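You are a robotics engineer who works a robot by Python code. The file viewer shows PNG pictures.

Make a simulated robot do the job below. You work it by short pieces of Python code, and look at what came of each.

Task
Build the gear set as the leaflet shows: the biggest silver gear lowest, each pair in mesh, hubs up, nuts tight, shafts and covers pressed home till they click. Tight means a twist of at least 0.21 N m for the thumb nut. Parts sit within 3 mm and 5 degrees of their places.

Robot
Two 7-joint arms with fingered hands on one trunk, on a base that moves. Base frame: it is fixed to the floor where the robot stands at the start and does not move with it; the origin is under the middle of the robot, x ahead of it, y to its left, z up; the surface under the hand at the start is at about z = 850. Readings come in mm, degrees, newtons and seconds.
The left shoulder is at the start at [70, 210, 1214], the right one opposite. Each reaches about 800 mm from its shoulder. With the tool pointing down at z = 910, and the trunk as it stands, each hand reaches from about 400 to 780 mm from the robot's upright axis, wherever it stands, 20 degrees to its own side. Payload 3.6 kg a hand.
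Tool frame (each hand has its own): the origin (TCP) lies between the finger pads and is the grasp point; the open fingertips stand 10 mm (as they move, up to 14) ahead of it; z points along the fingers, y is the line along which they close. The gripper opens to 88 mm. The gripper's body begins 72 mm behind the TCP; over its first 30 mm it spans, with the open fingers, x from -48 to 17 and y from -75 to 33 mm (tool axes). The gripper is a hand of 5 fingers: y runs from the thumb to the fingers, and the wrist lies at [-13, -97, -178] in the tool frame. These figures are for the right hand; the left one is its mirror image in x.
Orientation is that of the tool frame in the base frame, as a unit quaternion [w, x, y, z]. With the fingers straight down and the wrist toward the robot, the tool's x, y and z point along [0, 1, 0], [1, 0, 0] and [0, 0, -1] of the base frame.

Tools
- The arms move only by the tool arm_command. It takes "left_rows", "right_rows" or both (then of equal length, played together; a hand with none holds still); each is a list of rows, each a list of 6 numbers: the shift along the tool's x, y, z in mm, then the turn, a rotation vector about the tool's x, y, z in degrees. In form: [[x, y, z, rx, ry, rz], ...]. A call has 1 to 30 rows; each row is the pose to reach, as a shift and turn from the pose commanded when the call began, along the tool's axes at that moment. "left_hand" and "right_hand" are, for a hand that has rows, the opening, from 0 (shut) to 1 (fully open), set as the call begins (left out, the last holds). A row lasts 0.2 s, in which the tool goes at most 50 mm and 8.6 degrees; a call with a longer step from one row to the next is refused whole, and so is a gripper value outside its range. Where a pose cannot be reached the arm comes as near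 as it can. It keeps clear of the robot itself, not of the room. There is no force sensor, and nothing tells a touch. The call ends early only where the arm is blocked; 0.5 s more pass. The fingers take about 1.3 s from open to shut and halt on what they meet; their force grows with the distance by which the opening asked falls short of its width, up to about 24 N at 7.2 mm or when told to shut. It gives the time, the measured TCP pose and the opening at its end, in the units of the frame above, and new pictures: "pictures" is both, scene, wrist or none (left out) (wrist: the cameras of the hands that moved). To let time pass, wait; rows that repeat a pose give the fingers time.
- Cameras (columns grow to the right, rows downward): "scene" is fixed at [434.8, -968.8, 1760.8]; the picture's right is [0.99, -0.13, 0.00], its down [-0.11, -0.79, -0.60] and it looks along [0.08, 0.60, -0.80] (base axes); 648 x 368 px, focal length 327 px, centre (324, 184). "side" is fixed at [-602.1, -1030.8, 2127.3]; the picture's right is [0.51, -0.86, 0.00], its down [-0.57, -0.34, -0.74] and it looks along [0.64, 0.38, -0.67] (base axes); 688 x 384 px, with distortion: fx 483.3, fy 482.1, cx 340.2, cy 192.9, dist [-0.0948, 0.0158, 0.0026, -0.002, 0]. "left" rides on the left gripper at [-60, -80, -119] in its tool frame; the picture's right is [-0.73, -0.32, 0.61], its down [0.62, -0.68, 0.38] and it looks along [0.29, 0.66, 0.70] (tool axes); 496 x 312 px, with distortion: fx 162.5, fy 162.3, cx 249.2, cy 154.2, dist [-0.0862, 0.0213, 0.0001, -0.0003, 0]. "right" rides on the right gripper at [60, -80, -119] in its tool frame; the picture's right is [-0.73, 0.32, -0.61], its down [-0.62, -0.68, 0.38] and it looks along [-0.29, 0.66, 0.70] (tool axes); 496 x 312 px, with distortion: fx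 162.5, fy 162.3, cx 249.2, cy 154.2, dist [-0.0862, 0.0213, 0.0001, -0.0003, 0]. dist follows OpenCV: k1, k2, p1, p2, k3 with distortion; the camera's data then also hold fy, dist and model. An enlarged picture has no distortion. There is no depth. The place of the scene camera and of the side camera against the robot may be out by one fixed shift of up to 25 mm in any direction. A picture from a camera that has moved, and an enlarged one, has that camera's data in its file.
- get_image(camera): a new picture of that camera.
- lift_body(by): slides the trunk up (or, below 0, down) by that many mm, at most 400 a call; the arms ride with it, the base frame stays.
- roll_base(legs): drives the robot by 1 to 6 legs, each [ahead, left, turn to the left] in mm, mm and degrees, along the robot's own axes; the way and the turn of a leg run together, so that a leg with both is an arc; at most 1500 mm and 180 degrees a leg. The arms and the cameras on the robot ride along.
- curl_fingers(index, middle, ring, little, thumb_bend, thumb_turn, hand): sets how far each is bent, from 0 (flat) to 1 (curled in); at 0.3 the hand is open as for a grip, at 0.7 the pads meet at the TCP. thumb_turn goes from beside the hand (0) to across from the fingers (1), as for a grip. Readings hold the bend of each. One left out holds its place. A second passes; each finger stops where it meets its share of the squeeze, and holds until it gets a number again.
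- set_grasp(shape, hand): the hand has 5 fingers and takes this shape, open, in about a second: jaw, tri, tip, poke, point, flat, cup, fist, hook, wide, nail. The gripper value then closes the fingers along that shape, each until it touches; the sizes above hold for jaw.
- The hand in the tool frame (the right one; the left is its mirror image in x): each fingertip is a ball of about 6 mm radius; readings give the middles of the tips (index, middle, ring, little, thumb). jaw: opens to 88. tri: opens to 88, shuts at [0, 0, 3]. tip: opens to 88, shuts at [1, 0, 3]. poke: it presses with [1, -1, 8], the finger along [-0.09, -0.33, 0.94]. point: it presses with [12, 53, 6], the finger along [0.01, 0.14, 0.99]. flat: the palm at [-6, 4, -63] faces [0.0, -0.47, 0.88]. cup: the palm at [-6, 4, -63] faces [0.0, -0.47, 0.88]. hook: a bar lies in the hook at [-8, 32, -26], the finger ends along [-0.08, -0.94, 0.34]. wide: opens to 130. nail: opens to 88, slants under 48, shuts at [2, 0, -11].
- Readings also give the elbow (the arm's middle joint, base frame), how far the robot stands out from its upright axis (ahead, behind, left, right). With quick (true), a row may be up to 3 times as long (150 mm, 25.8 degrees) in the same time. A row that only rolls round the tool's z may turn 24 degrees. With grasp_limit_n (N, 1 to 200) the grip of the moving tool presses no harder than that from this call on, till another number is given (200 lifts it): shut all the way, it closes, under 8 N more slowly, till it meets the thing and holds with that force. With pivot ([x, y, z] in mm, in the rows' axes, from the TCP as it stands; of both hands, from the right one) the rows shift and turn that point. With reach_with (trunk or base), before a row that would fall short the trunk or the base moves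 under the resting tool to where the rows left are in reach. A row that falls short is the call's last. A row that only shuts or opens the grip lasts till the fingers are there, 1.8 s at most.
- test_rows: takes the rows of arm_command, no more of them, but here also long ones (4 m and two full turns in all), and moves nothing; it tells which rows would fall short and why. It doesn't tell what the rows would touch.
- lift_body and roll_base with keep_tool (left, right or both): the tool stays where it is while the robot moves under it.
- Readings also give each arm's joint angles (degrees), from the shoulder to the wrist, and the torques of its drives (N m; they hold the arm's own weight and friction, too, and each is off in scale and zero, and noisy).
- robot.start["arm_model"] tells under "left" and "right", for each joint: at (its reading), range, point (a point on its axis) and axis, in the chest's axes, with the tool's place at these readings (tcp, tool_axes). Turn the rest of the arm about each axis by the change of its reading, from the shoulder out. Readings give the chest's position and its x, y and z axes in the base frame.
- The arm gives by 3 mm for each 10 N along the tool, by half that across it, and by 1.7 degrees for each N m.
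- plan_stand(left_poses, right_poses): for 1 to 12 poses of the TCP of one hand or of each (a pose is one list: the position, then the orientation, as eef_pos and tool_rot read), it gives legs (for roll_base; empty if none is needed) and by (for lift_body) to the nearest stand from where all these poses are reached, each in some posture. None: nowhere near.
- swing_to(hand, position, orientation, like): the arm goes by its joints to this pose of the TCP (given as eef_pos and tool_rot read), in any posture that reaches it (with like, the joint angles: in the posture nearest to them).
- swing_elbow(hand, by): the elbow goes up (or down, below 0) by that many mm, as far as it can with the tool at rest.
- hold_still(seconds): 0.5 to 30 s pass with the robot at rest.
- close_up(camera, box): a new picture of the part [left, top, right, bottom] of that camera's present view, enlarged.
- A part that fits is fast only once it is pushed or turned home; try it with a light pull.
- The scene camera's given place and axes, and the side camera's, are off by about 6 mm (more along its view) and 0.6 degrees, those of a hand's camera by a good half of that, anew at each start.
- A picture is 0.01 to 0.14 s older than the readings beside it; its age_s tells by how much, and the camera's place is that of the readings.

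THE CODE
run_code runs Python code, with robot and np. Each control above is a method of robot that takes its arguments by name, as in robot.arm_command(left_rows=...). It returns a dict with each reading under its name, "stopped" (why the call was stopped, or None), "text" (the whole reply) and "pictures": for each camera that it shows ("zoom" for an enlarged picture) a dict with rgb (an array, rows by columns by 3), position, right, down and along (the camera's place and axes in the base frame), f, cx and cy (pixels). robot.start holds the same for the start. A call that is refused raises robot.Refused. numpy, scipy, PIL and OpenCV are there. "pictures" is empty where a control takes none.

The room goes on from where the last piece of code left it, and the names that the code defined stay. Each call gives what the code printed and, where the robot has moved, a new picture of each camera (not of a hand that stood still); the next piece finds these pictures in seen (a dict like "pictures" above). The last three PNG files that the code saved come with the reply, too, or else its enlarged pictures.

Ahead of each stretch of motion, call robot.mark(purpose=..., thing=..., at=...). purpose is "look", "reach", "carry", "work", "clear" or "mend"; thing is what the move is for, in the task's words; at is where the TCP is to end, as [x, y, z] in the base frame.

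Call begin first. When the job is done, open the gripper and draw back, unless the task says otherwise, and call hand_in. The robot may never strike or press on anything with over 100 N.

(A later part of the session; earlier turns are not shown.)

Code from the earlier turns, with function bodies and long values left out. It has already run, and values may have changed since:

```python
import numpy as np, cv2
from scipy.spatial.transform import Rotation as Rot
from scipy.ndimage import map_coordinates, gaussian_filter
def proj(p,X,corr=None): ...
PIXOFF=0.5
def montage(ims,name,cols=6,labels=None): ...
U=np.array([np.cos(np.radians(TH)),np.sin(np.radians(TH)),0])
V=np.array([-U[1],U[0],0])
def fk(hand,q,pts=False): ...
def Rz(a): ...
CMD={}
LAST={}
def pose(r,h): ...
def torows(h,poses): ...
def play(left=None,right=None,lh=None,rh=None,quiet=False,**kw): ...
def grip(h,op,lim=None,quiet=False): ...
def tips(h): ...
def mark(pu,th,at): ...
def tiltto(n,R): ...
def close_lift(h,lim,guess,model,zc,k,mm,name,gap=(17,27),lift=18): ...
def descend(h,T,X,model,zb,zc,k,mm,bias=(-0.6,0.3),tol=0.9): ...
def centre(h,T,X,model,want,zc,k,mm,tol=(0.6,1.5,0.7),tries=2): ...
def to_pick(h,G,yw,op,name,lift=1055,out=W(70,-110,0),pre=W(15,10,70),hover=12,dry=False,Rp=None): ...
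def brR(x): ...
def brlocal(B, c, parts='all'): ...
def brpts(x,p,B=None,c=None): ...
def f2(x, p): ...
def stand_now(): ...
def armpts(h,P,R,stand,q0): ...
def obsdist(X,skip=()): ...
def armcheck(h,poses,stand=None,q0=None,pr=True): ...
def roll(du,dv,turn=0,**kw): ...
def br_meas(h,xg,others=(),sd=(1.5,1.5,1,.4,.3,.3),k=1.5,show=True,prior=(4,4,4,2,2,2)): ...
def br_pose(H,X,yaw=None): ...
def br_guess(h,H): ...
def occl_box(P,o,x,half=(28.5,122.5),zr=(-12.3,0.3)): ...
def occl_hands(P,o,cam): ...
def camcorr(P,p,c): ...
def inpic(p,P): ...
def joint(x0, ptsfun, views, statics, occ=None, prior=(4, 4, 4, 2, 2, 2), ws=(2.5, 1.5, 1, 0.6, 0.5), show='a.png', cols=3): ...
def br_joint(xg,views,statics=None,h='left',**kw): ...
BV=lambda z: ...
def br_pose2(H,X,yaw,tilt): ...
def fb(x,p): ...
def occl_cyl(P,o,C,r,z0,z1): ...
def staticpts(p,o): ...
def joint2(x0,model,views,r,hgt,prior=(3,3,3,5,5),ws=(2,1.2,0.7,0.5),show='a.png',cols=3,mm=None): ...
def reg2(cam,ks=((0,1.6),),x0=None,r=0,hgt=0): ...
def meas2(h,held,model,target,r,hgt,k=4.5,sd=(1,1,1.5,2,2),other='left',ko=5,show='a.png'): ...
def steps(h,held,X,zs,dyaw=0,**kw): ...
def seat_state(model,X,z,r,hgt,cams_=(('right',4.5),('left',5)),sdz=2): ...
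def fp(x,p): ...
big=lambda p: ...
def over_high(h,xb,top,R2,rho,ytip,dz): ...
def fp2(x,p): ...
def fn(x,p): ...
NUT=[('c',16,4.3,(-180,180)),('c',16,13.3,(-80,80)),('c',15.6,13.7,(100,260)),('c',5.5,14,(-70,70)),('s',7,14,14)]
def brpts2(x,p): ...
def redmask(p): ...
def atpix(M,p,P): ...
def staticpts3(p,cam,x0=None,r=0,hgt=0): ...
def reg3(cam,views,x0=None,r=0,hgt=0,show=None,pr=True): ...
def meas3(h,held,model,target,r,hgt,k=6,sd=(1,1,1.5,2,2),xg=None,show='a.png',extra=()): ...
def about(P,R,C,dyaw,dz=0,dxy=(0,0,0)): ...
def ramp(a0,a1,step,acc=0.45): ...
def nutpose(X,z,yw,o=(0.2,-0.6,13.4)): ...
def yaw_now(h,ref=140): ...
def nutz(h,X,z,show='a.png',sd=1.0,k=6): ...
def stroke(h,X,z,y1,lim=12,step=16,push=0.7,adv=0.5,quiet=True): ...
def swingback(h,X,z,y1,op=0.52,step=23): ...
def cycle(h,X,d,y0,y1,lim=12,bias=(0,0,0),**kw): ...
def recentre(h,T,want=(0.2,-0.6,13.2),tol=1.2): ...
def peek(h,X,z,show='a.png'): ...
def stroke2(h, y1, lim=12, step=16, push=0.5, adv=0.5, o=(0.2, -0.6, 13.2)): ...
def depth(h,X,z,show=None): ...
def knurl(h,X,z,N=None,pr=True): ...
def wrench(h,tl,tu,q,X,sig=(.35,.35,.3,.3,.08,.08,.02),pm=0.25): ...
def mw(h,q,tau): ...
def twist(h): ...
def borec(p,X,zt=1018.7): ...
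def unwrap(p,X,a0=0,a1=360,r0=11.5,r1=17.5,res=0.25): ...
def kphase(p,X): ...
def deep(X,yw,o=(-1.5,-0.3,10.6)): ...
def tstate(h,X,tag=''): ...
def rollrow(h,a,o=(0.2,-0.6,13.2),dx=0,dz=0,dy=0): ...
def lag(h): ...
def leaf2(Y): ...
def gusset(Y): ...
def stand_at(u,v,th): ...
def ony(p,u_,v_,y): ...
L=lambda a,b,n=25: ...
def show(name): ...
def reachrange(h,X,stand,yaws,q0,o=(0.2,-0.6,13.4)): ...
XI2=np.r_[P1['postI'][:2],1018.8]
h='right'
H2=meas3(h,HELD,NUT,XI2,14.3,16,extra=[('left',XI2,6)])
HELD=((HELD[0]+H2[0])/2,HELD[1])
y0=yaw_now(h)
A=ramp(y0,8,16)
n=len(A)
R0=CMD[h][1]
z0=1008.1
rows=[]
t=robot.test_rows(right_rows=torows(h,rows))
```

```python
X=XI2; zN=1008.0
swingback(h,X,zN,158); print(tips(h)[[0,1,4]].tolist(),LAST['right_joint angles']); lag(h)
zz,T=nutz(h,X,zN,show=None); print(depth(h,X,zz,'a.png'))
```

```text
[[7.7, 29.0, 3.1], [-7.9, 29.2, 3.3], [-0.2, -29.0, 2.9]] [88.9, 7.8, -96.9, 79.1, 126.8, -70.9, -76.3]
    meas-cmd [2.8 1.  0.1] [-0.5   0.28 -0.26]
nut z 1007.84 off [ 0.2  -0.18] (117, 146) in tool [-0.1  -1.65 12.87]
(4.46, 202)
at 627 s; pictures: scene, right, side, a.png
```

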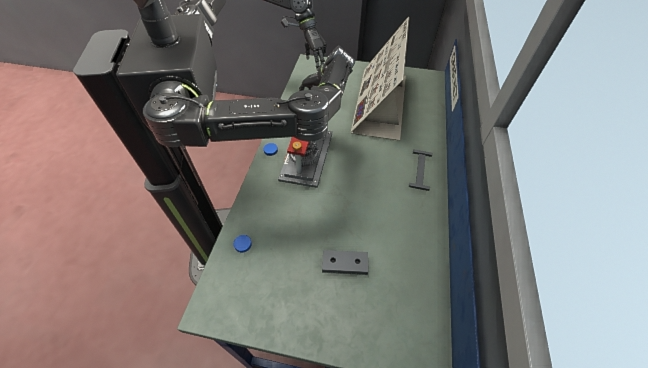

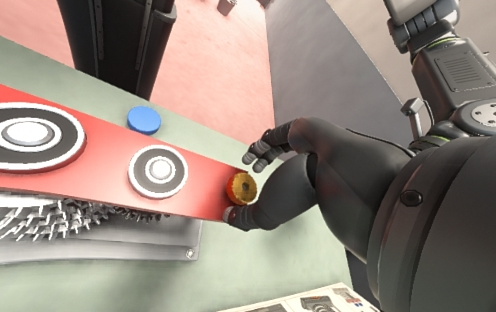

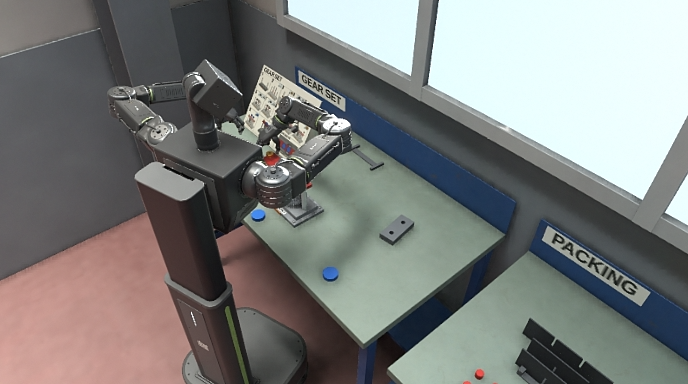

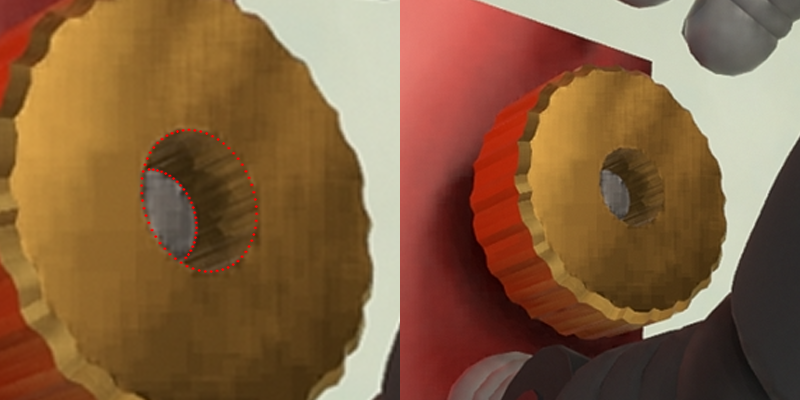

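```python
def cyc(h,X,z,ylo=12,yhi=158,lim=12):
    stroke(h,X,z,ylo,lim=lim); lag(h)
    t=tips(h); assert t[4,1]<-12 and LAST[h+'_finger_gap']>18, 'grip odd'
    swingback(h,X,z-0.5,yhi); zz,T=nutz(h,X,z-0.5,show=None); d=depth(h,X,zz,'a.png'); print('depth',d,'t',LAST['time'])
    return zz,T,d[0]
zz,T,d=cyc(h,X,1007.6)
```

```text
stroke t 631.4 gap 22.4 -> 20.6 [[7.3, 16.0, 3.1], [-8.5, 15.8, 3.1], [0.5, -17.1, 2.6]] [-0.31, -0.91, 0.05]
    meas-cmd [-1.3 -0.4  0.7] [-0.14  0.33 -0.11]
nut z 1007.70 off [ 0.34 -0.35] (105, 146) in tool [ 0.11 -1.04 12.92]
depth (3.98, 183) t 635.1
at 635 s; pictures: scene, side, a.png
```

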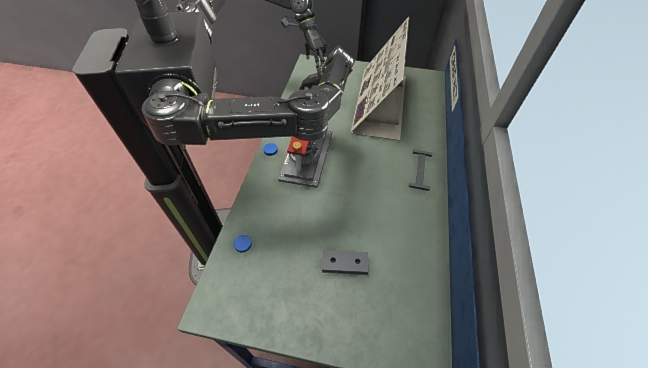

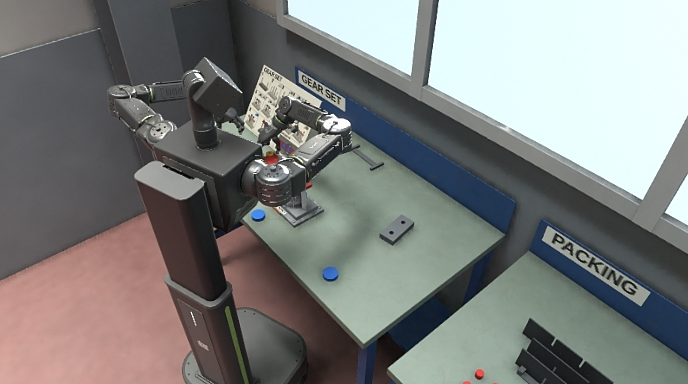

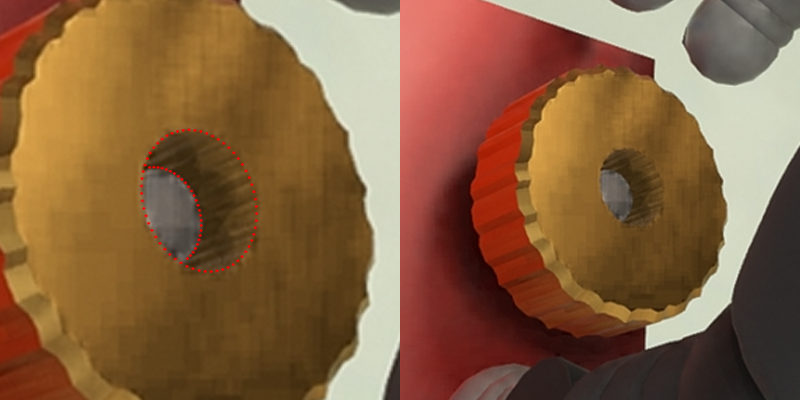

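```python
for i in range(4):
    assert abs(T[0]-0.2)<1.6 and abs(T[1]+0.6)<2.0, T
    d0=d; zz,T,d=cyc(h,X,(zz+1002.8+d)/2)
    assert 0.25<d0-d<0.8
```

```text
stroke t 639.6 gap 22.4 -> 21.6 [[7.9, 15.9, 3.5], [-7.0, 15.7, 2.5], [0.3, -18.1, 2.6]] [-0.79, -0.73, 0.1]
    meas-cmd [-0.8  1.1 -0.2] [-0.3   0.34 -0.68]
nut z 1006.85 off [ 0.24 -0.22] (119, 146) in tool [ 0.64 -0.18 13.22]
depth (3.54, 286) t 643.5
  stroke t 648.0 gap 23.0 -> 20.8 [[7.5, 15.8, 4.3], [-8.5, 15.6, 3.3], [-0.9, -17.2, 1.8]] [-0.34, -0.37, 0.04]
    meas-cmd [-0.4 -0.2 -0.7] [-0.17 -0.15 -0.11]
nut z 1006.27 off [ 0.23 -0.17] (111, 146) in tool [ 0.39 -1.42 12.87]
depth (3.02, 246) t 651.7
  stroke t 656.1 gap 22.4 -> 19.8 [[7.1, 14.1, 3.6], [-8.2, 15.2, 3.3], [0.9, -19.0, 1.8]] [0.04, -0.53, 0.03]
    meas-cmd [-1.2 -0.   0.5] [-0.16  0.01 -0.03]
nut z 1005.78 off [ 0.18 -0.16] (119, 146) in tool [ 0.44 -0.84 13.95]
depth (2.46, 309) t 660.0
  stroke t 664.6 gap 20.1 -> 19.3 [[7.3, 16.0, 4.0], [-7.1, 15.0, 3.9], [0.2, -18.8, 1.9]] [0.12, 0.41, 0.08]
    meas-cmd [-1.4  2.3 -0.4] [ 0.26  0.23 -0.52]
nut z 1005.40 off [ 0.3  -0.31] (117, 146) in tool [ 0.52 -1.26 12.03]
depth (2.0, 278) t 668.4
at 668 s; pictures: scene, right, side, a.png
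```

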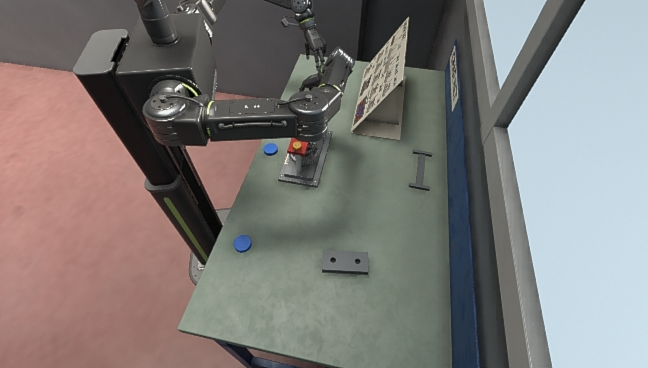

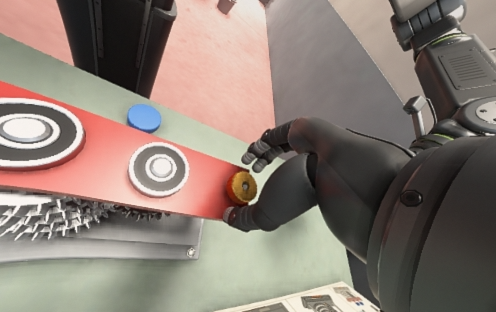

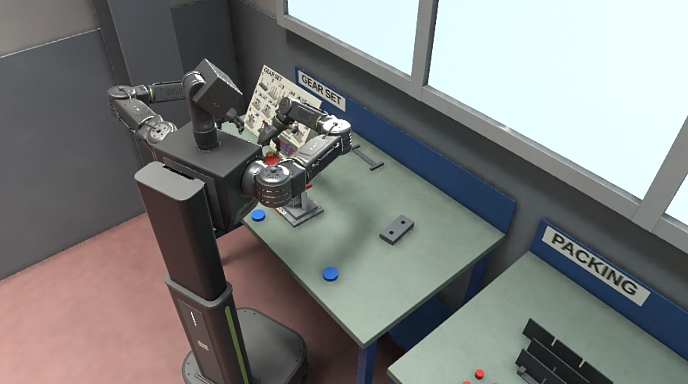

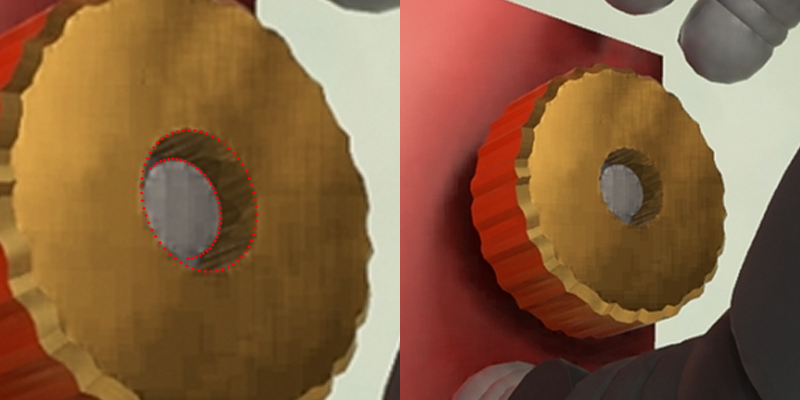

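```python
for i in range(3):
    assert abs(T[0]-0.2)<1.6 and abs(T[1]+0.6)<2.0, T
    d0=d; zz,T,d=cyc(h,X,(zz+1002.8+d)/2)
    assert 0.25<d0-d<0.8
```

```text
stroke t 673.0 gap 20.3 -> 20.1 [[7.2, 14.4, 3.7], [-7.2, 15.4, 2.9], [0.9, -18.0, 1.5]] [0.26, -1.77, -0.07]
    meas-cmd [-1.2  0.2 -0.9] [0.17 0.15 0.05]
nut z 1005.25 off [ 0.26 -0.39] (116, 146) in tool [ 0.41 -0.32 12.27]
depth (1.46, 343) t 677.4
  stroke t 682.2 gap 22.6 -> 20.0 [[7.4, 16.4, 3.9], [-7.5, 16.3, 3.0], [-0.3, -18.4, 1.7]] [-0.32, -0.67, 0.02]
    meas-cmd [ 0.5 -0.4  0.3] [-0.06  0.25 -0.27]
nut z 1004.42 off [ 0.2  -0.19] (110, 146) in tool [-0.62 -1.27 14.01]
depth (0.94, 381) t 686.0
  stroke t 690.6 gap 22.1 -> 21.0 [[8.7, 15.3, 2.9], [-6.1, 16.3, 2.9], [1.3, -17.7, 1.8]] [0.15, -0.5, 0.01]
    meas-cmd [-1.9  0.7 -0.8] [-0.31  0.18 -0.36]
nut z 1004.24 off [ 0.46 -0.51] (124, 146) in tool [ 1.48 -1.2  12.98]
depth (0.46, 401) t 695.0
at 695 s; pictures: scene, side, a.png
```

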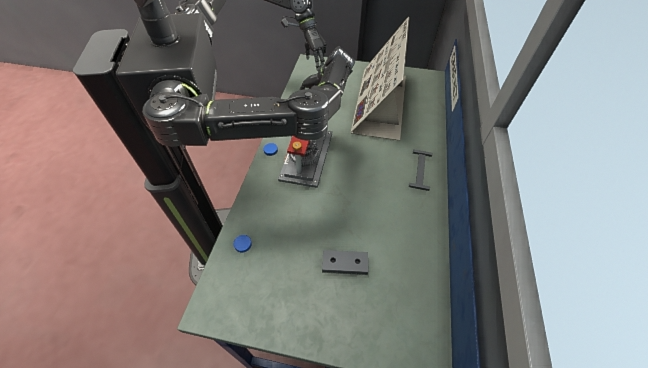

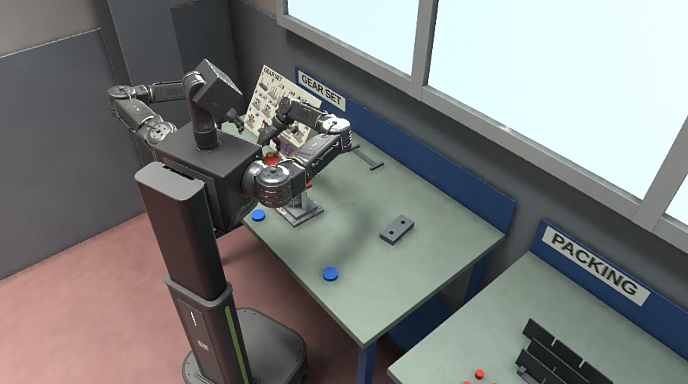

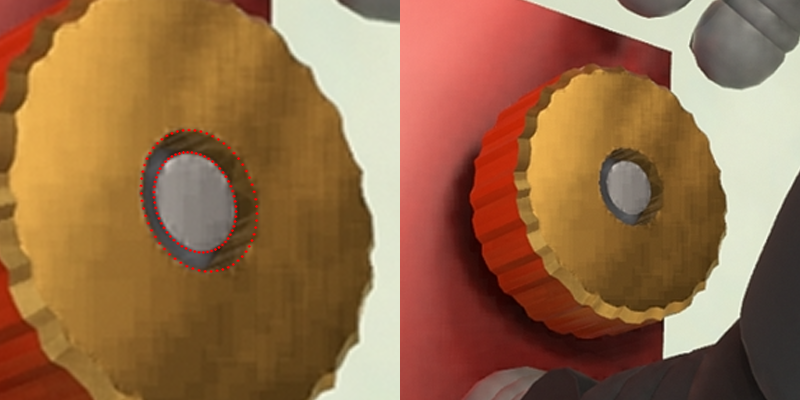

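```python
q=np.array(LAST['right_joint angles']); st=stand_now()
for y in range(158,0,-12):
    P,R=nutpose(X,1002.8,y); q,err,mg,s,e,w=armpts(h,P,R,st,q); _,_,ax,pt=fk(h,q,True); A=np.array(ax[4:7]); rr=(P-w)/np.linalg.norm(P-w)
    co=np.linalg.solve(A.T,rr); print(y,q.round(),round(mg),'sv',np.linalg.svd(A)[1].round(2),'coef',co.round(2),'z on axes',A[:,2].round(2))
print([ (j['range']) for j in robot.start['arm_model']['right']['joints']] if 'joints' in robot.start['arm_model']['right'] else robot.start['arm_model']['right'].keys())
```

```text
158 [ 90.   8. -99.  79. 128. -69. -78.] 12 sv [1.16 1.   0.8 ] coef [-0.1   0.13  1.02] z on axes [-0.16 -0.59 -0.8 ]
146 [ 87.  12. -95.  85. 120. -64. -63.] 17 sv [1.2  1.   0.75] coef [-0.13  0.1   1.05] z on axes [-0.11 -0.54 -0.8 ]
134 [ 85.  15. -93.  91. 112. -58. -47.] 23 sv [1.24 1.   0.69] coef [-0.17  0.07  1.08] z on axes [-0.08 -0.44 -0.8 ]
122 [ 84.  18. -93.  97. 102. -53. -30.] 28 sv [1.27 1.   0.63] coef [-0.2   0.02  1.11] z on axes [-0.07 -0.3  -0.8 ]
110 [ 85.  20. -93. 102.  91. -49. -11.] 32 sv [1.28 1.   0.59] coef [-0.2  -0.03  1.12] z on axes [-0.07 -0.11 -0.8 ]
98 [ 85.  21. -94. 107.  78. -49.  10.] 32 sv [1.29 1.   0.59] coef [-0.18 -0.08  1.1 ] z on axes [-0.07  0.11 -0.8 ]
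86 [ 85.  20. -95. 111.  66. -52.  30.] 29 sv [1.27 1.   0.62] coef [-0.12 -0.13  1.06] z on axes [-0.08  0.31 -0.8 ]
74 [ 87.  19. -97. 113.  57. -57.  50.] 24 sv [1.24 1.   0.68] coef [-0.06 -0.15  1.02] z on axes [-0.11  0.46 -0.8 ]
62 [  92.   16. -102.  115.   52.  -61.   69.] 20 sv [1.22 1.   0.72] coef [ 0.   -0.16  0.99] z on axes [-0.2   0.56 -0.8 ]
50 [ 100.   11. -109.  115.   52.  -63.   88.] 18 sv [1.2  1.   0.74] coef [ 0.06 -0.15  0.96] z on axes [-0.34  0.6  -0.8 ]
38 [ 107.    4. -115.  114.   56.  -65.  105.] 16 sv [1.19 1.   0.76] coef [ 0.1  -0.13  0.94] z on axes [-0.47  0.58 -0.8 ]
26 [ 113.   -2. -119.  112.   63.  -67.  118.] 14 sv [1.18 1.   0.78] coef [ 0.13 -0.1   0.94] z on axes [-0.57  0.53 -0.8 ]
14 [ 117.   -8. -121.  109.   72.  -69.  127.] 12 sv [1.17 1.   0.8 ] coef [ 0.15 -0.08  0.93] z on axes [-0.63  0.48 -0.8 ]
2 [ 119.  -13. -122.  105.   81.  -71.  135.] 10 sv [1.15 1.   0.82] coef [ 0.15 -0.06  0.94] z on axes [-0.66  0.43 -0.8 ]
dict_keys(['at', 'range', 'point', 'axis', 'slides', 'tcp', 'tool_axes'])
at 695 s; pictures: none, as the robot has not moved
```

```python
stroke(h,X,1003.6,14,lim=12); lag(h); t=tips(h); print('twist',twist(h)); assert t[4,1]<-12 and LAST[h+'_finger_gap']>17
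print(peek(h,X,1003.0))
```

```text
stroke t 699.4 gap 21.3 -> 21.0 [[7.8, 15.0, 4.3], [-7.8, 14.9, 2.7], [0.6, -18.5, 1.6]] [0.05, -0.39, 0.03]
    meas-cmd [-1.7  1.2  0.6] [ 0.01  0.16 -0.22]
twist (np.float64(0.03268473491333889), array([-0.17, -0.26,  0.24]))
nut z 1003.97 off [-0.57  0.25] (109, 146) in tool [ 1.37 -0.46 12.35]
depth (-0.08, 778)
-0.08
at 699 s; pictures: scene, right, side, a.png
```

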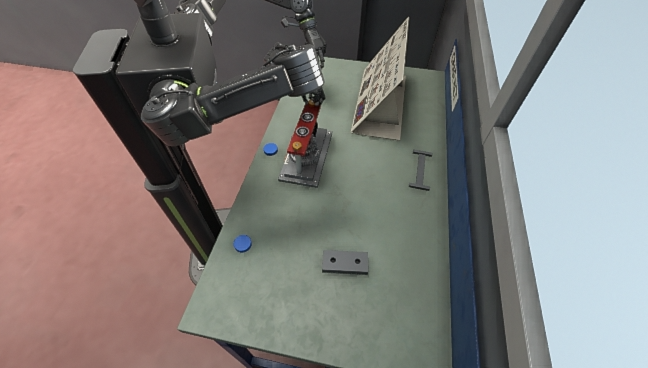

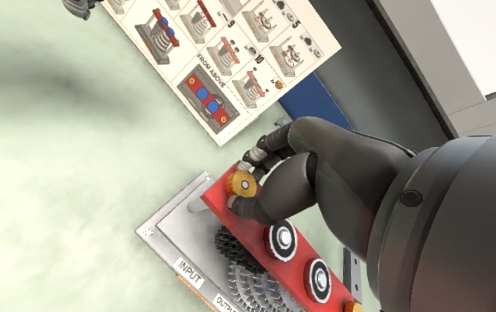

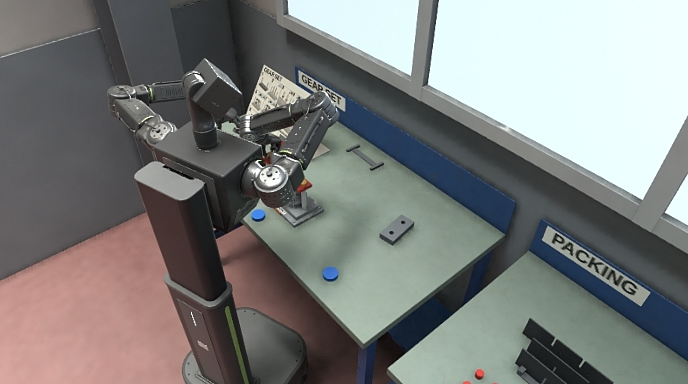

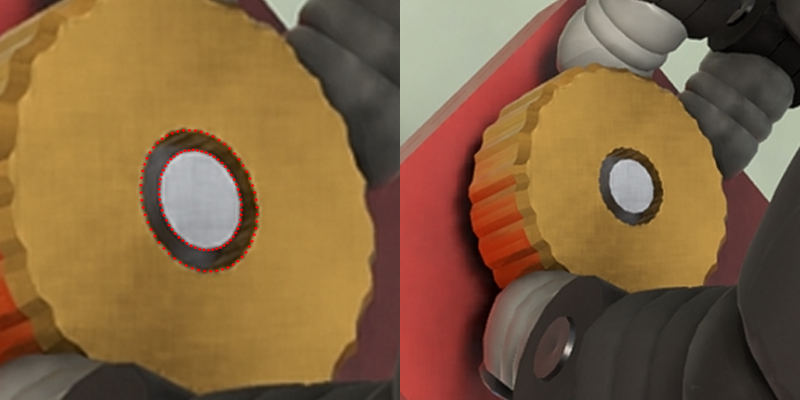

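```python
swingback(h,X,1002.2,135); lag(h); zz,T=nutz(h,X,1003.0,show=None); print(depth(h,X,zz,'a.png')); b0=tstate(h,X,'open')
```

```text
meas-cmd [ 1.3 -2.3  1.4] [ 0.09  0.14 -0.5 ]
nut z 1003.00 off [-0.05 -0.05] (126, 146) in tool [-0.15  0.12 11.76]
(-0.08, 578)
open yaw 135.4 twist -0.02 Mw [-0.42  0.06  0.01] phase 9.96 nut x 1.1 [[7.2, 28.0, 2.9], [-6.3, 27.4, 3.2], [0.1, -28.6, 2.2]] 44.4 [0.31, 0.23, 0.04]
at 703 s; pictures: scene, right, side, a.png
```

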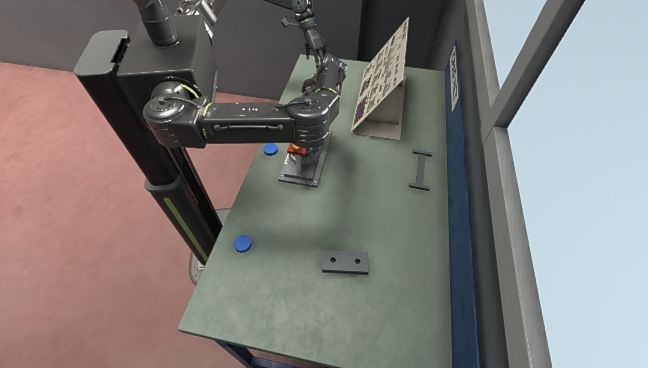

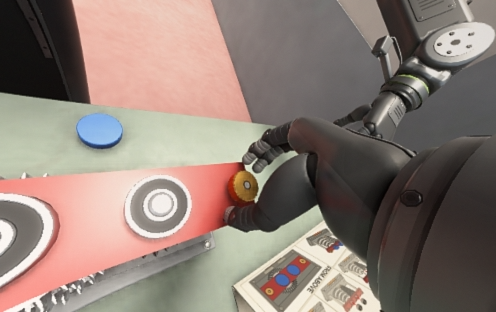

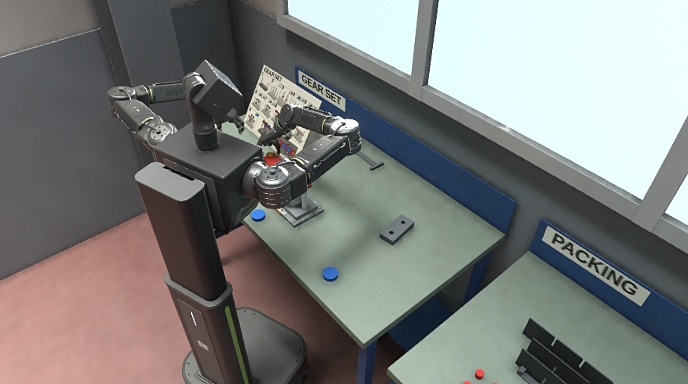

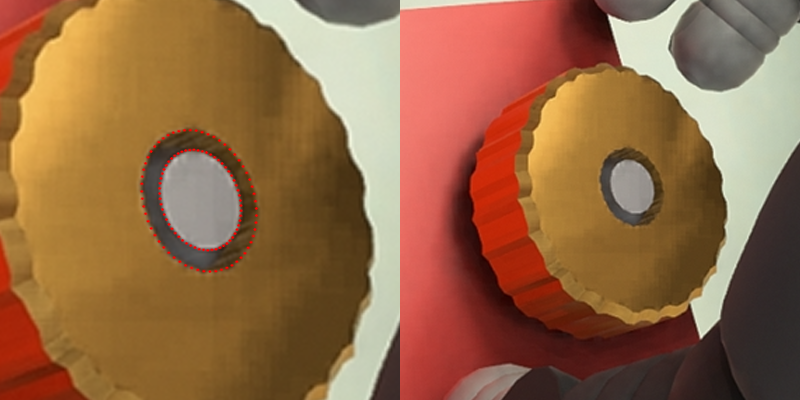

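```python
mark('work','tighten the second thumb nut',CMD[h][0])
recentre(h,T,(0.6,-0.6,12.0),tol=0.5); grip(h,0,lim=200,quiet=True); b1=tstate(h,X,'closed'); lag(h)
play(right=[rollrow('right',a,o=(0,-0.5,12)) for a in(10,26,36)],quiet=True); b2=tstate(h,X,'36'); lag(h); print(LAST['right_joint torques'])
montage([b[3]['rgb'] for b in(b0,b1,b2)],'a.png',3)
```

```text
closed yaw 135.5 twist -0.02 Mw [-0.59 -0.03  0.07] phase 9.61 nut x 1.2 [[7.9, 14.9, 2.8], [-8.0, 13.7, 3.6], [-0.4, -18.8, 2.3]] 19.9 [0.36, 0.42, 0.04]
    meas-cmd [ 0.6 -0.3 -0.2] [-0.05 -0.03 -0.15]
36 yaw 99.7 twist 0.11 Mw [-0.8  -0.45  0.47] phase 10.32 nut x 0.2 [[7.6, 14.4, 3.6], [-6.8, 14.6, 4.1], [-1.6, -19.0, 1.6]] 17.8 [-0.23, 0.67, 0.1]
    meas-cmd [ 0.1 -0.1 -0.4] [-0.27  0.09 -0.38]
[14.07, 1.35, 5.61, -2.7, -0.23, 0.67, 0.1]
at 707 s; pictures: scene, right, side, a.png
```

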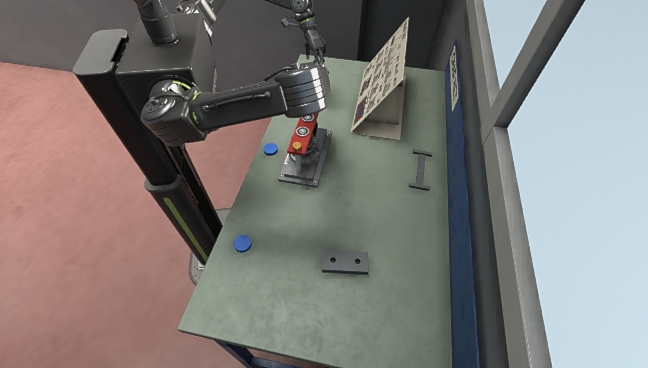

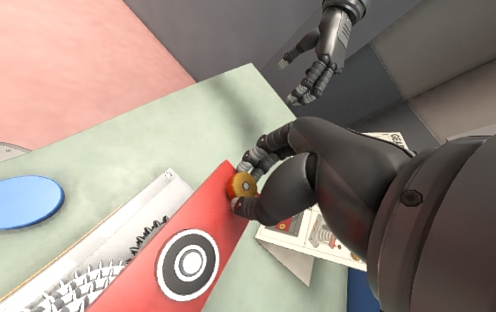

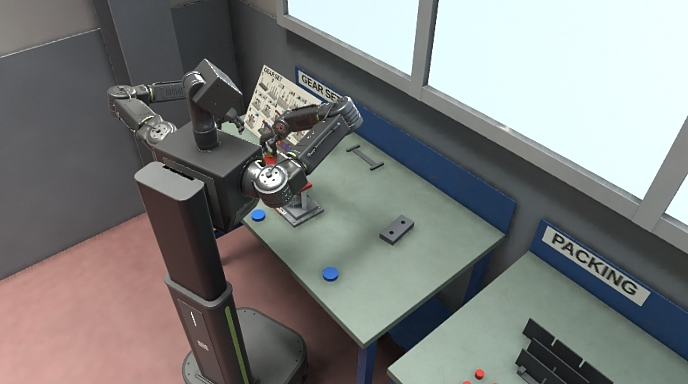

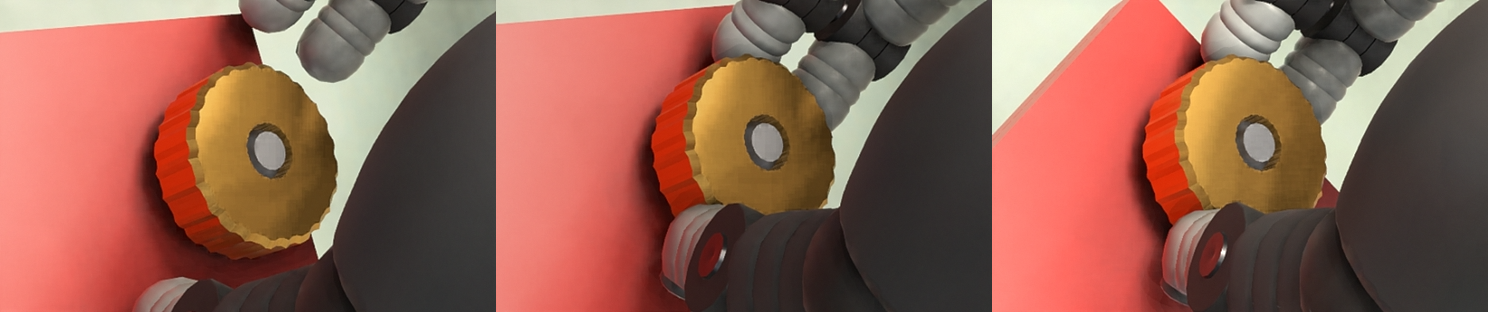

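```python
def polar(p,X,r0=5.0,r1=11.5,n=720,m=40):
    c=borec(p,X); a=np.linspace(0,2*np.pi,n,endpoint=False); r=np.linspace(r0,r1,m)
    P=np.array([c[0],c[1],c[2] if len(c)>2 else 1018.75])+r[:,None,None]*(np.cos(a)[None,:,None]*U+np.sin(a)[None,:,None]*V)
    px=(proj(p,P.reshape(-1,3))-PIXOFF).T[::-1]; im=p['rgb'].astype(float)
    g=np.stack([map_coordinates(im[...,k],px,order=1).reshape(m,n) for k in range(3)],-1); return g
G=[polar(b[3],X) for b in(b0,b1,b2)]
def hp(g):
    y=np.log(g[...,0]+g[...,1]+1); ok=(g[...,0]-g[...,2]>45); ok=gaussian_filter(ok*1.,(1,6),mode=('nearest','wrap'))>0.98
    f=lambda s: gaussian_filter(y*ok,s,mode=('nearest','wrap'))/np.maximum(gaussian_filter(ok*1.,s,mode=('nearest','wrap')),1e-3)
    return (f((1,2))-f((5,12)))*ok,ok
Hh=[hp(g) for g in G]
def cc(a,b):
    s=[(a[0]*np.roll(b[0],k,1)).sum()/np.sqrt((a[0]**2*np.roll(b[1],k,1)).sum()*(np.roll(b[0],k,1)**2*a[1]).sum()) for k in range(-120,121)]
    s=np.array(s); i=np.argsort(-s); pk=[j for j in i if 0<j<240 and s[j]>=s[j-1] and s[j]>=s[j+1]][:3]; return [((j-120)/2,round(s[j],2)) for j in pk]
print(cc(Hh[0],Hh[1]),cc(Hh[1],Hh[2]),cc(Hh[0],Hh[2]))
from PIL import Image
Image.fromarray(np.vstack([np.clip(128+x[0]*4000,0,255).repeat(3,0) for x in Hh]).astype(np.uint8)).save('a.png')
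```

```text
[(np.float64(-2.0), np.float64(0.53)), (np.float64(41.5), np.float64(0.17)), (np.float64(47.5), np.float64(0.17))] [(np.float64(54.5), np.float64(0.15)), (np.float64(17.5), np.float64(0.11)), (np.float64(11.0), np.float64(0.1))] [(np.float64(16.0), np.float64(0.1)), (np.float64(-20.5), np.float64(0.08)), (np.float64(-25.5), np.float64(0.08))]
at 707 s; pictures: a.png
```

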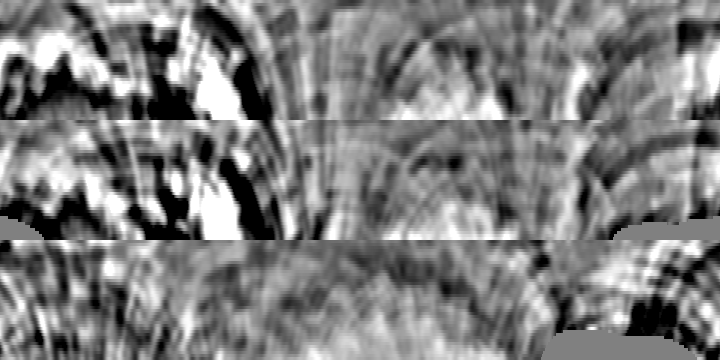

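```python
play(right=[rollrow('right',a,o=(0,-0.5,12)) for a in(9,22)],quiet=True); b3=tstate(h,X,'58'); lag(h); print(LAST['right_joint torques'])
montage([b[3]['rgb'] for b in(b2,b3)],'a.png',3)
```

```text
58 yaw 77.7 twist 0.17 Mw [-0.76 -0.75  0.7 ] phase 9.34 nut x -1.3 [[7.6, 14.4, 3.6], [-8.3, 15.3, 2.6], [-4.3, -18.2, 1.4]] 17.3 [-0.61, -0.51, 0.11]
    meas-cmd [ 0.6 -0.5 -0.1] [-0.42 -0.11 -0.33]
[13.73, 3.54, 5.71, -3.33, -0.61, -0.51, 0.11]
at 708 s; pictures: scene, right, side, a.png
```

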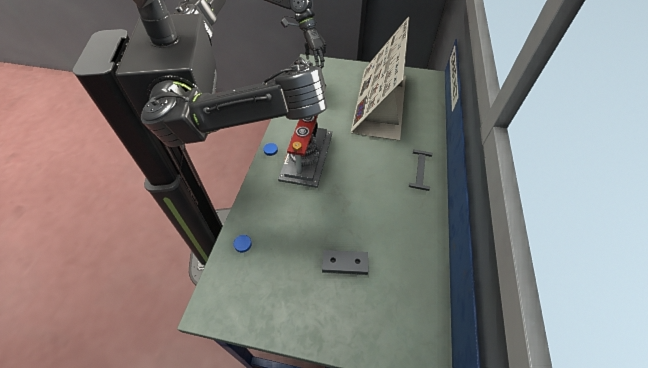

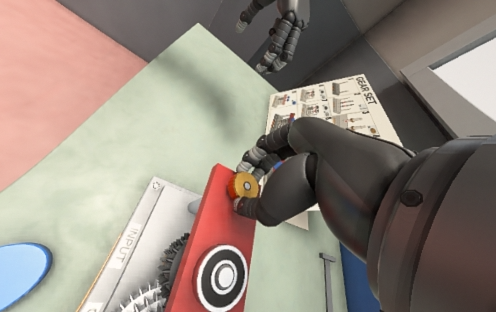

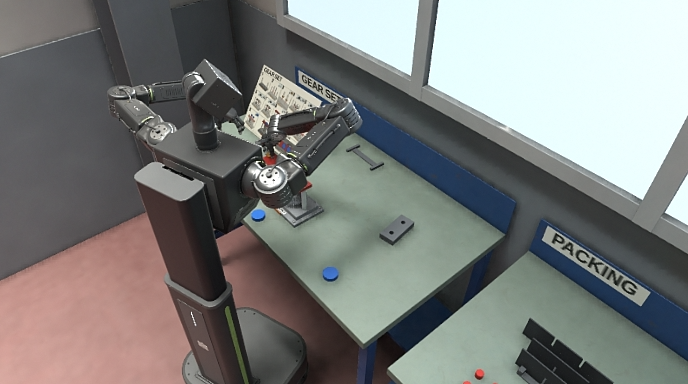

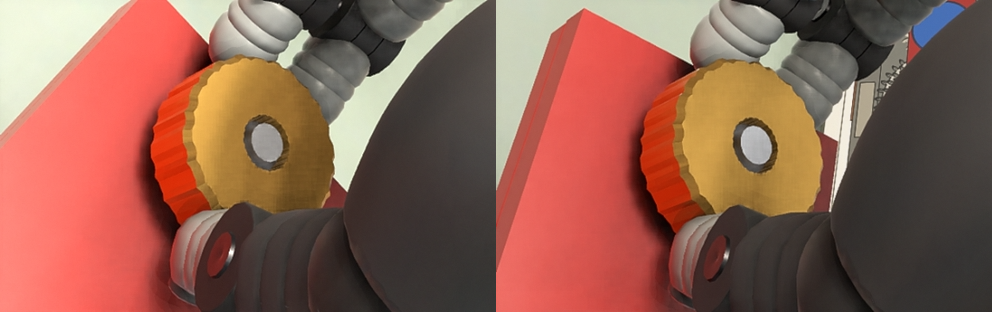

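```python
tl=[]
for i in range(6):
    r=robot.get_image(camera='right'); 
    if 'right_joint torques' in r: tl.append(r['right_joint torques'])
print(np.array(tl))
tl=np.mean(tl,0) if tl else np.array(LAST['right_joint torques']); ql=LAST['right_joint angles']; Pl=pose(LAST,h)
grip(h,0.52,quiet=True); b4=tstate(h,X,'open'); lag(h)
tu=[]
for i in range(6):
    r=robot.get_image(camera='right'); 
    if 'right_joint torques' in r: tu.append(r['right_joint torques'])
print(np.array(tu)); tu=np.mean(tu,0) if tu else np.array(LAST['right_joint torques'])
wrench(h,tl,tu,ql,np.r_[X[:2],1013]); Pu=pose(LAST,h); print('spring back',Pl[1].T@(Pu[0]-Pl[0]),np.degrees(Rot.from_matrix(Pl[1].T@Pu[1]).as_rotvec()))
```

```text
[]
open yaw 77.4 twist -0.04 Mw [-0.55  0.05 -0.  ] phase 9.81 nut x 1.7 [[8.6, 29.3, 2.3], [-7.0, 28.4, 4.0], [-0.4, -30.8, 2.3]] 44.7 [-0.25, 0.31, 0.03]
    meas-cmd [-0.1  0.3  0.1] [-0.31 -0.14 -0.08]
[]
F [ 3.52 -1.96  1.1 ] M [ 0.03 -0.08 -0.29] sd Mz 0.093 resid [ 0.56 -0.3  -0.4  -0.08  0.02  0.03  0.  ] J7 [-0.02  0.03  0.01  0.32  0.51 -0.8 ]
spring back [-0.69  0.78  0.21] [ 0.11 -0.03  0.25]
at 709 s; pictures: scene, right, side, 2909_zoom.png
```

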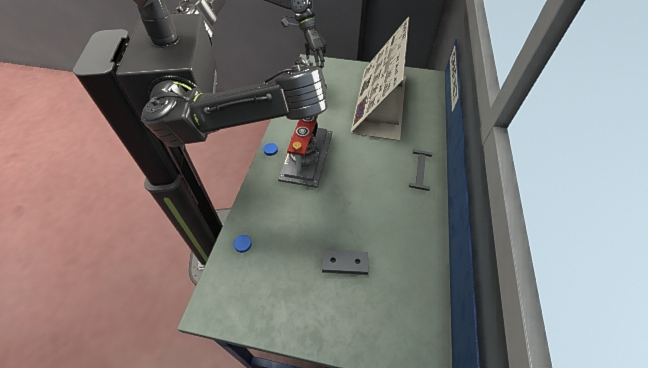

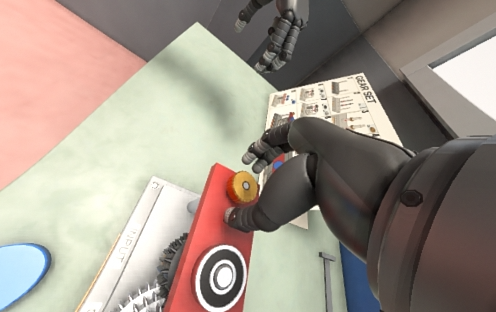

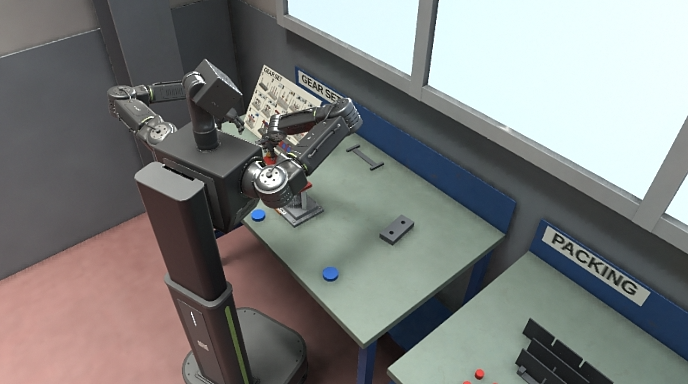

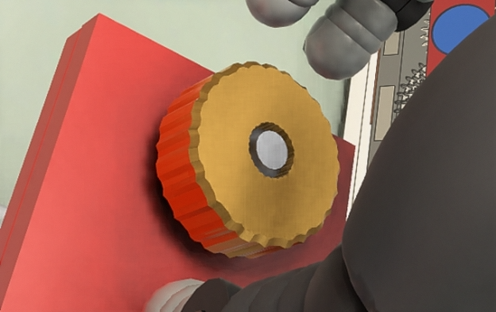

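```python
zz,T=nutz(h,X,1003.0,show=None); print(depth(h,X,zz))
recentre(h,T,(0.8,-0.6,12.0),tol=0.7); grip(h,0,lim=200,quiet=True); b5=tstate(h,X,'closed'); lag(h)
play(right=[rollrow('right',a,o=(0,-0.5,12)) for a in(11,28,40)],quiet=True); b6=tstate(h,X,'40'); lag(h); tl=np.array(LAST['right_joint torques']); print(tl); ql=LAST['right_joint angles']; Pl=pose(LAST,h)
```

```text
nut z 1003.76 off [-0.49 -0.59] (125, 146) in tool [ 0.46 -0.91 11.98]
(-0.12, 720)
closed yaw 77.4 twist -0.01 Mw [-0.36 -0.1   0.11] phase 9.9 nut x -0.2 [[7.7, 14.8, 3.2], [-7.5, 15.1, 3.1], [-1.1, -19.4, 1.9]] 19.9 [-0.21, 0.05, 0.03]
    meas-cmd [0.  1.1 0.8] [-0.16 -0.49 -0.05]
40 yaw 37.2 twist -0.00 Mw [-0.26  1.72 -0.97] phase 7.12 nut x 1.3 [[7.5, 13.9, 2.4], [-7.8, 12.5, 3.2], [-6.6, -17.0, 1.0]] 16.1 [-0.56, 1.85, 0.26]
    meas-cmd [-3.2  1.5  0.9] [-0.35 -0.17  0.17]
[12.78 -3.01  8.93  0.38 -0.56  1.85  0.26]
at 712 s; pictures: scene, right, side, 2924_zoom.png, 2927_zoom.png, 2930_zoom.png
```

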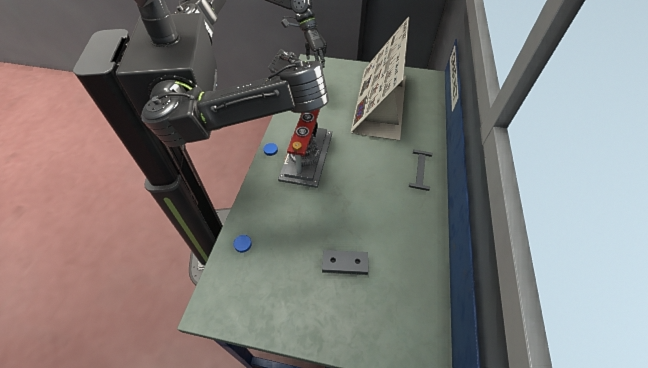

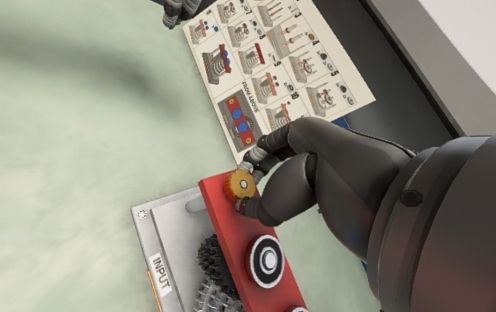

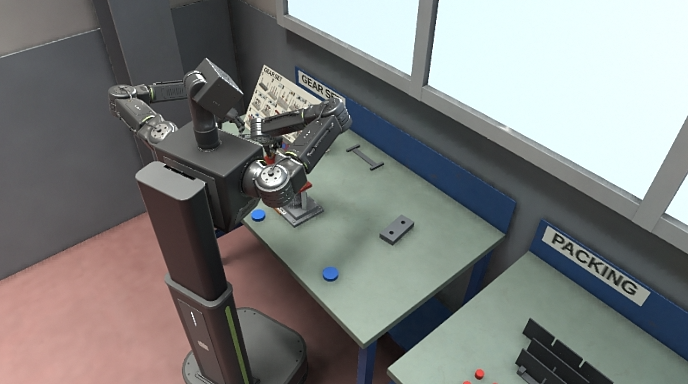

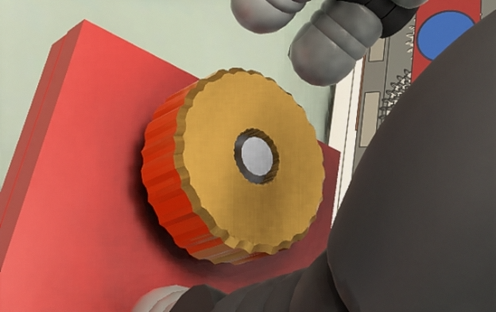

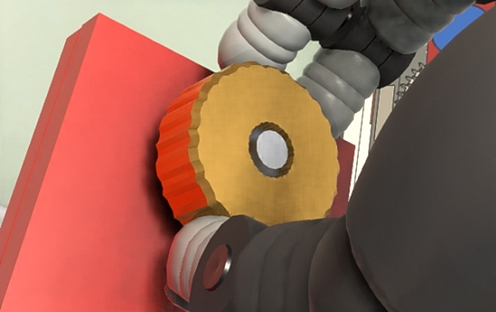

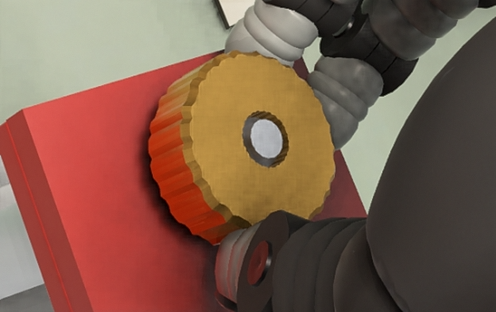

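```python
grip(h,0.52,quiet=True); b7=tstate(h,X,'open'); lag(h); tu=np.array(LAST['right_joint torques']); wrench(h,tl,tu,ql,np.r_[X[:2],1013])
zz,T=nutz(h,X,1003.0,show=None); print(depth(h,X,zz))
for b in (b0,b1,b2,b3,b4,b5,b6,b7): print(kphase(b[3],X)[:2],end=' ')
Image.fromarray(np.vstack([unwrap(b[3],X,0,360,10.5,15.5)[::2] for b in (b0,b1,b2,b3,b4,b5,b6,b7)])).save('a.png')
```

```text
open yaw 37.5 twist -0.02 Mw [-0.54 -0.02  0.06] phase 7.7 nut x -2.2 [[7.6, 27.4, 3.2], [-7.5, 29.6, 4.7], [0.3, -29.7, 2.5]] 45.4 [-0.47, -0.17, 0.04]
    meas-cmd [ 0.3 -0.5  2.3] [-0.19 -0.14 -0.08]
F [-4.9  10.08  1.77] M [-0.3   0.04 -0.07] sd Mz 0.098 resid [-0.82  0.61  0.4   0.25 -0.05 -0.02 -0.  ] J7 [ 0.    0.03  0.01  0.58  0.18 -0.79]
nut z 1003.14 off [-0.4   0.05] (127, 146) in tool [ 0.15 -0.22 11.61]
(-0.08, 771)
(np.float64(9.96), np.float64(8.3)) (np.float64(9.61), np.float64(9.5)) (np.float64(10.32), np.float64(8.8)) (np.float64(9.34), np.float64(8.8)) (np.float64(9.81), np.float64(8.9)) (np.float64(9.9), np.float64(9.0)) (np.float64(7.12), np.float64(8.8)) (np.float64(7.7), np.float64(8.5))
at 714 s; pictures: scene, right, side, a.png
```

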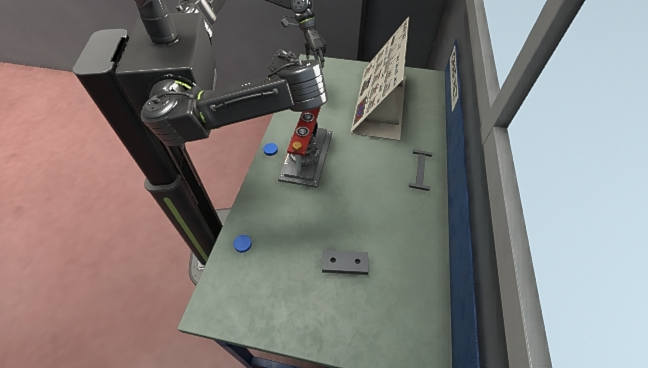

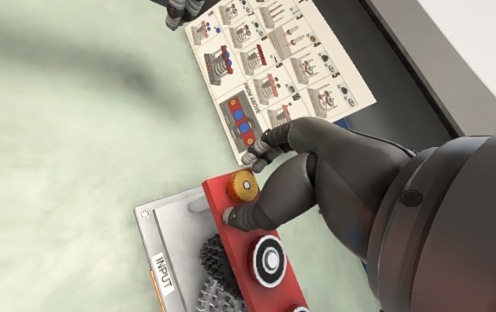

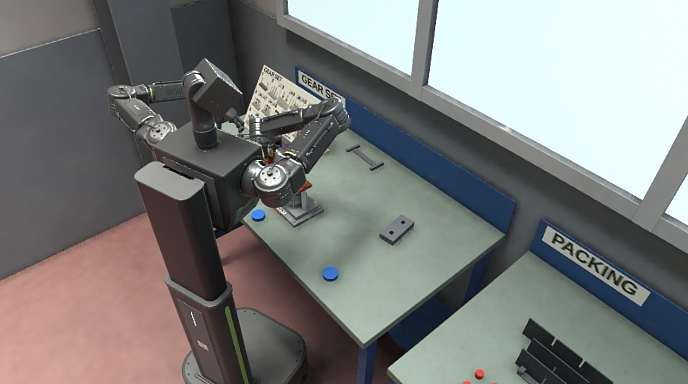

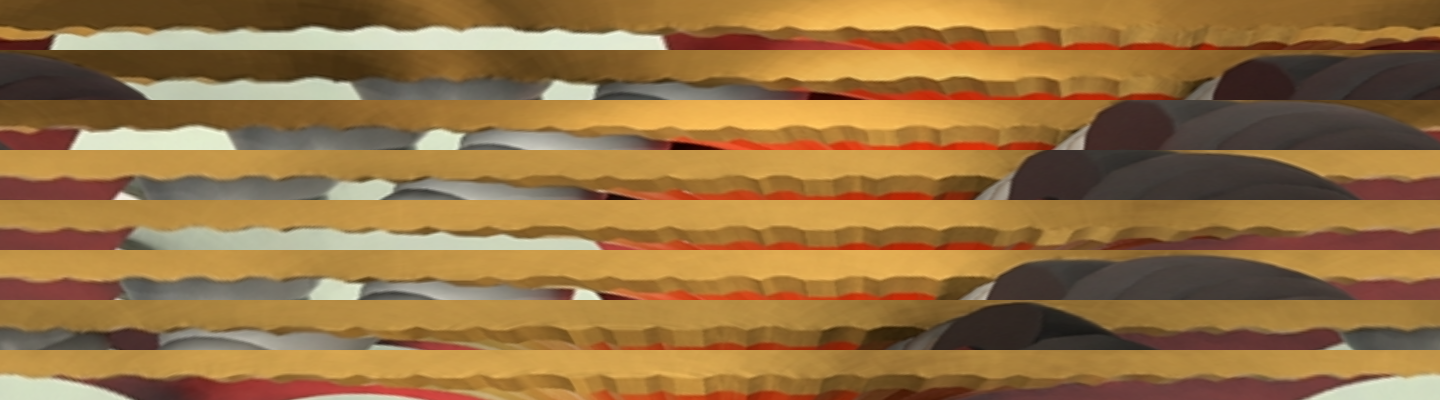

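```python
def rect(p,X,n=200,R=12.5):
    c=borec(p,X); g=np.linspace(-R,R,n); A,B_=np.meshgrid(g,g); P=c+A[...,None]*U-B_[...,None]*V
    q=(proj(p,P.reshape(-1,3))-PIXOFF).T[::-1]; im=p['rgb'].astype(float)
    I=np.stack([map_coordinates(im[...,k],q,order=3).reshape(n,n) for k in range(3)],-1); rr=np.hypot(A,B_)
    ok=(I[...,0]-I[...,2]>45)&(rr>5.0)&(rr<12.0); ok=gaussian_filter(ok*1.,2)>0.97
    y=np.log(I[...,0]+I[...,1]+1); f=lambda s: gaussian_filter(y*ok,s)/np.maximum(gaussian_filter(ok*1.,s),1e-3)
    d=(f(0.8)-f(3.0))*ok; d=np.clip(d,-0.012,0.012); return d,ok
RS=[rect(b[3],X) for b in (b0,b1,b2,b3,b4,b5,b6,b7)]
Image.fromarray(np.vstack([np.hstack([np.clip(128+r[0]*10000,0,255) for r in RS[i:i+4]]) for i in(0,4)]).astype(np.uint8)).resize((1400,700)).save('a.png')
from scipy.ndimage import rotate as ndrot
def rc(a,b,angs=np.arange(-70,70,1.)):
    s=[]
    for t in angs:
        r=ndrot(a[0],t,reshape=False,order=1); m=ndrot(a[1]*1.,t,reshape=False,order=1)>0.9; mm=m&b[1]
        s.append(max((np.roll(r,(i,j),(0,1))*b[0])[mm].sum() for i in(-1,0,1) for j in(-1,0,1))/np.sqrt((r[mm]**2).sum()*(b[0][mm]**2).sum()))
    s=np.array(s); pk=[j for j in np.argsort(-s) if 0<j<len(s)-1 and s[j]>=s[j-1] and s[j]>=s[j+1]][:3]; return [(float(angs[j]),round(float(s[j]),2)) for j in pk]
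for i,j in((0,1),(1,2),(2,3),(3,4),(4,5),(5,6),(5,7),(4,7),(6,7),(0,4),(0,7),(2,7)): print(i,j,rc(RS[i],RS[j]))
```

```text
0 1 [(1.0, 0.19), (6.0, 0.17), (-4.0, 0.16)]
1 2 [(-32.0, 0.1), (-66.0, 0.08), (-59.0, 0.08)]
2 3 [(63.0, 0.06), (45.0, 0.06), (15.0, 0.06)]
3 4 [(8.0, 0.09), (-30.0, 0.08), (13.0, 0.08)]
4 5 [(0.0, 0.38), (-17.0, 0.08), (67.0, 0.07)]
5 6 [(-62.0, 0.07), (-50.0, 0.06), (-64.0, 0.06)]
5 7 [(-27.0, 0.08), (-44.0, 0.08), (11.0, 0.07)]
4 7 [(-44.0, 0.1), (-27.0, 0.08), (47.0, 0.08)]
6 7 [(-3.0, 0.06), (44.0, 0.05), (-20.0, 0.05)]
0 4 [(56.0, 0.05), (35.0, 0.04), (-50.0, 0.04)]
0 7 [(66.0, 0.04), (34.0, 0.04), (21.0, 0.03)]
2 7 [(23.0, 0.06), (-65.0, 0.06), (51.0, 0.04)]
at 714 s; pictures: a.png
```

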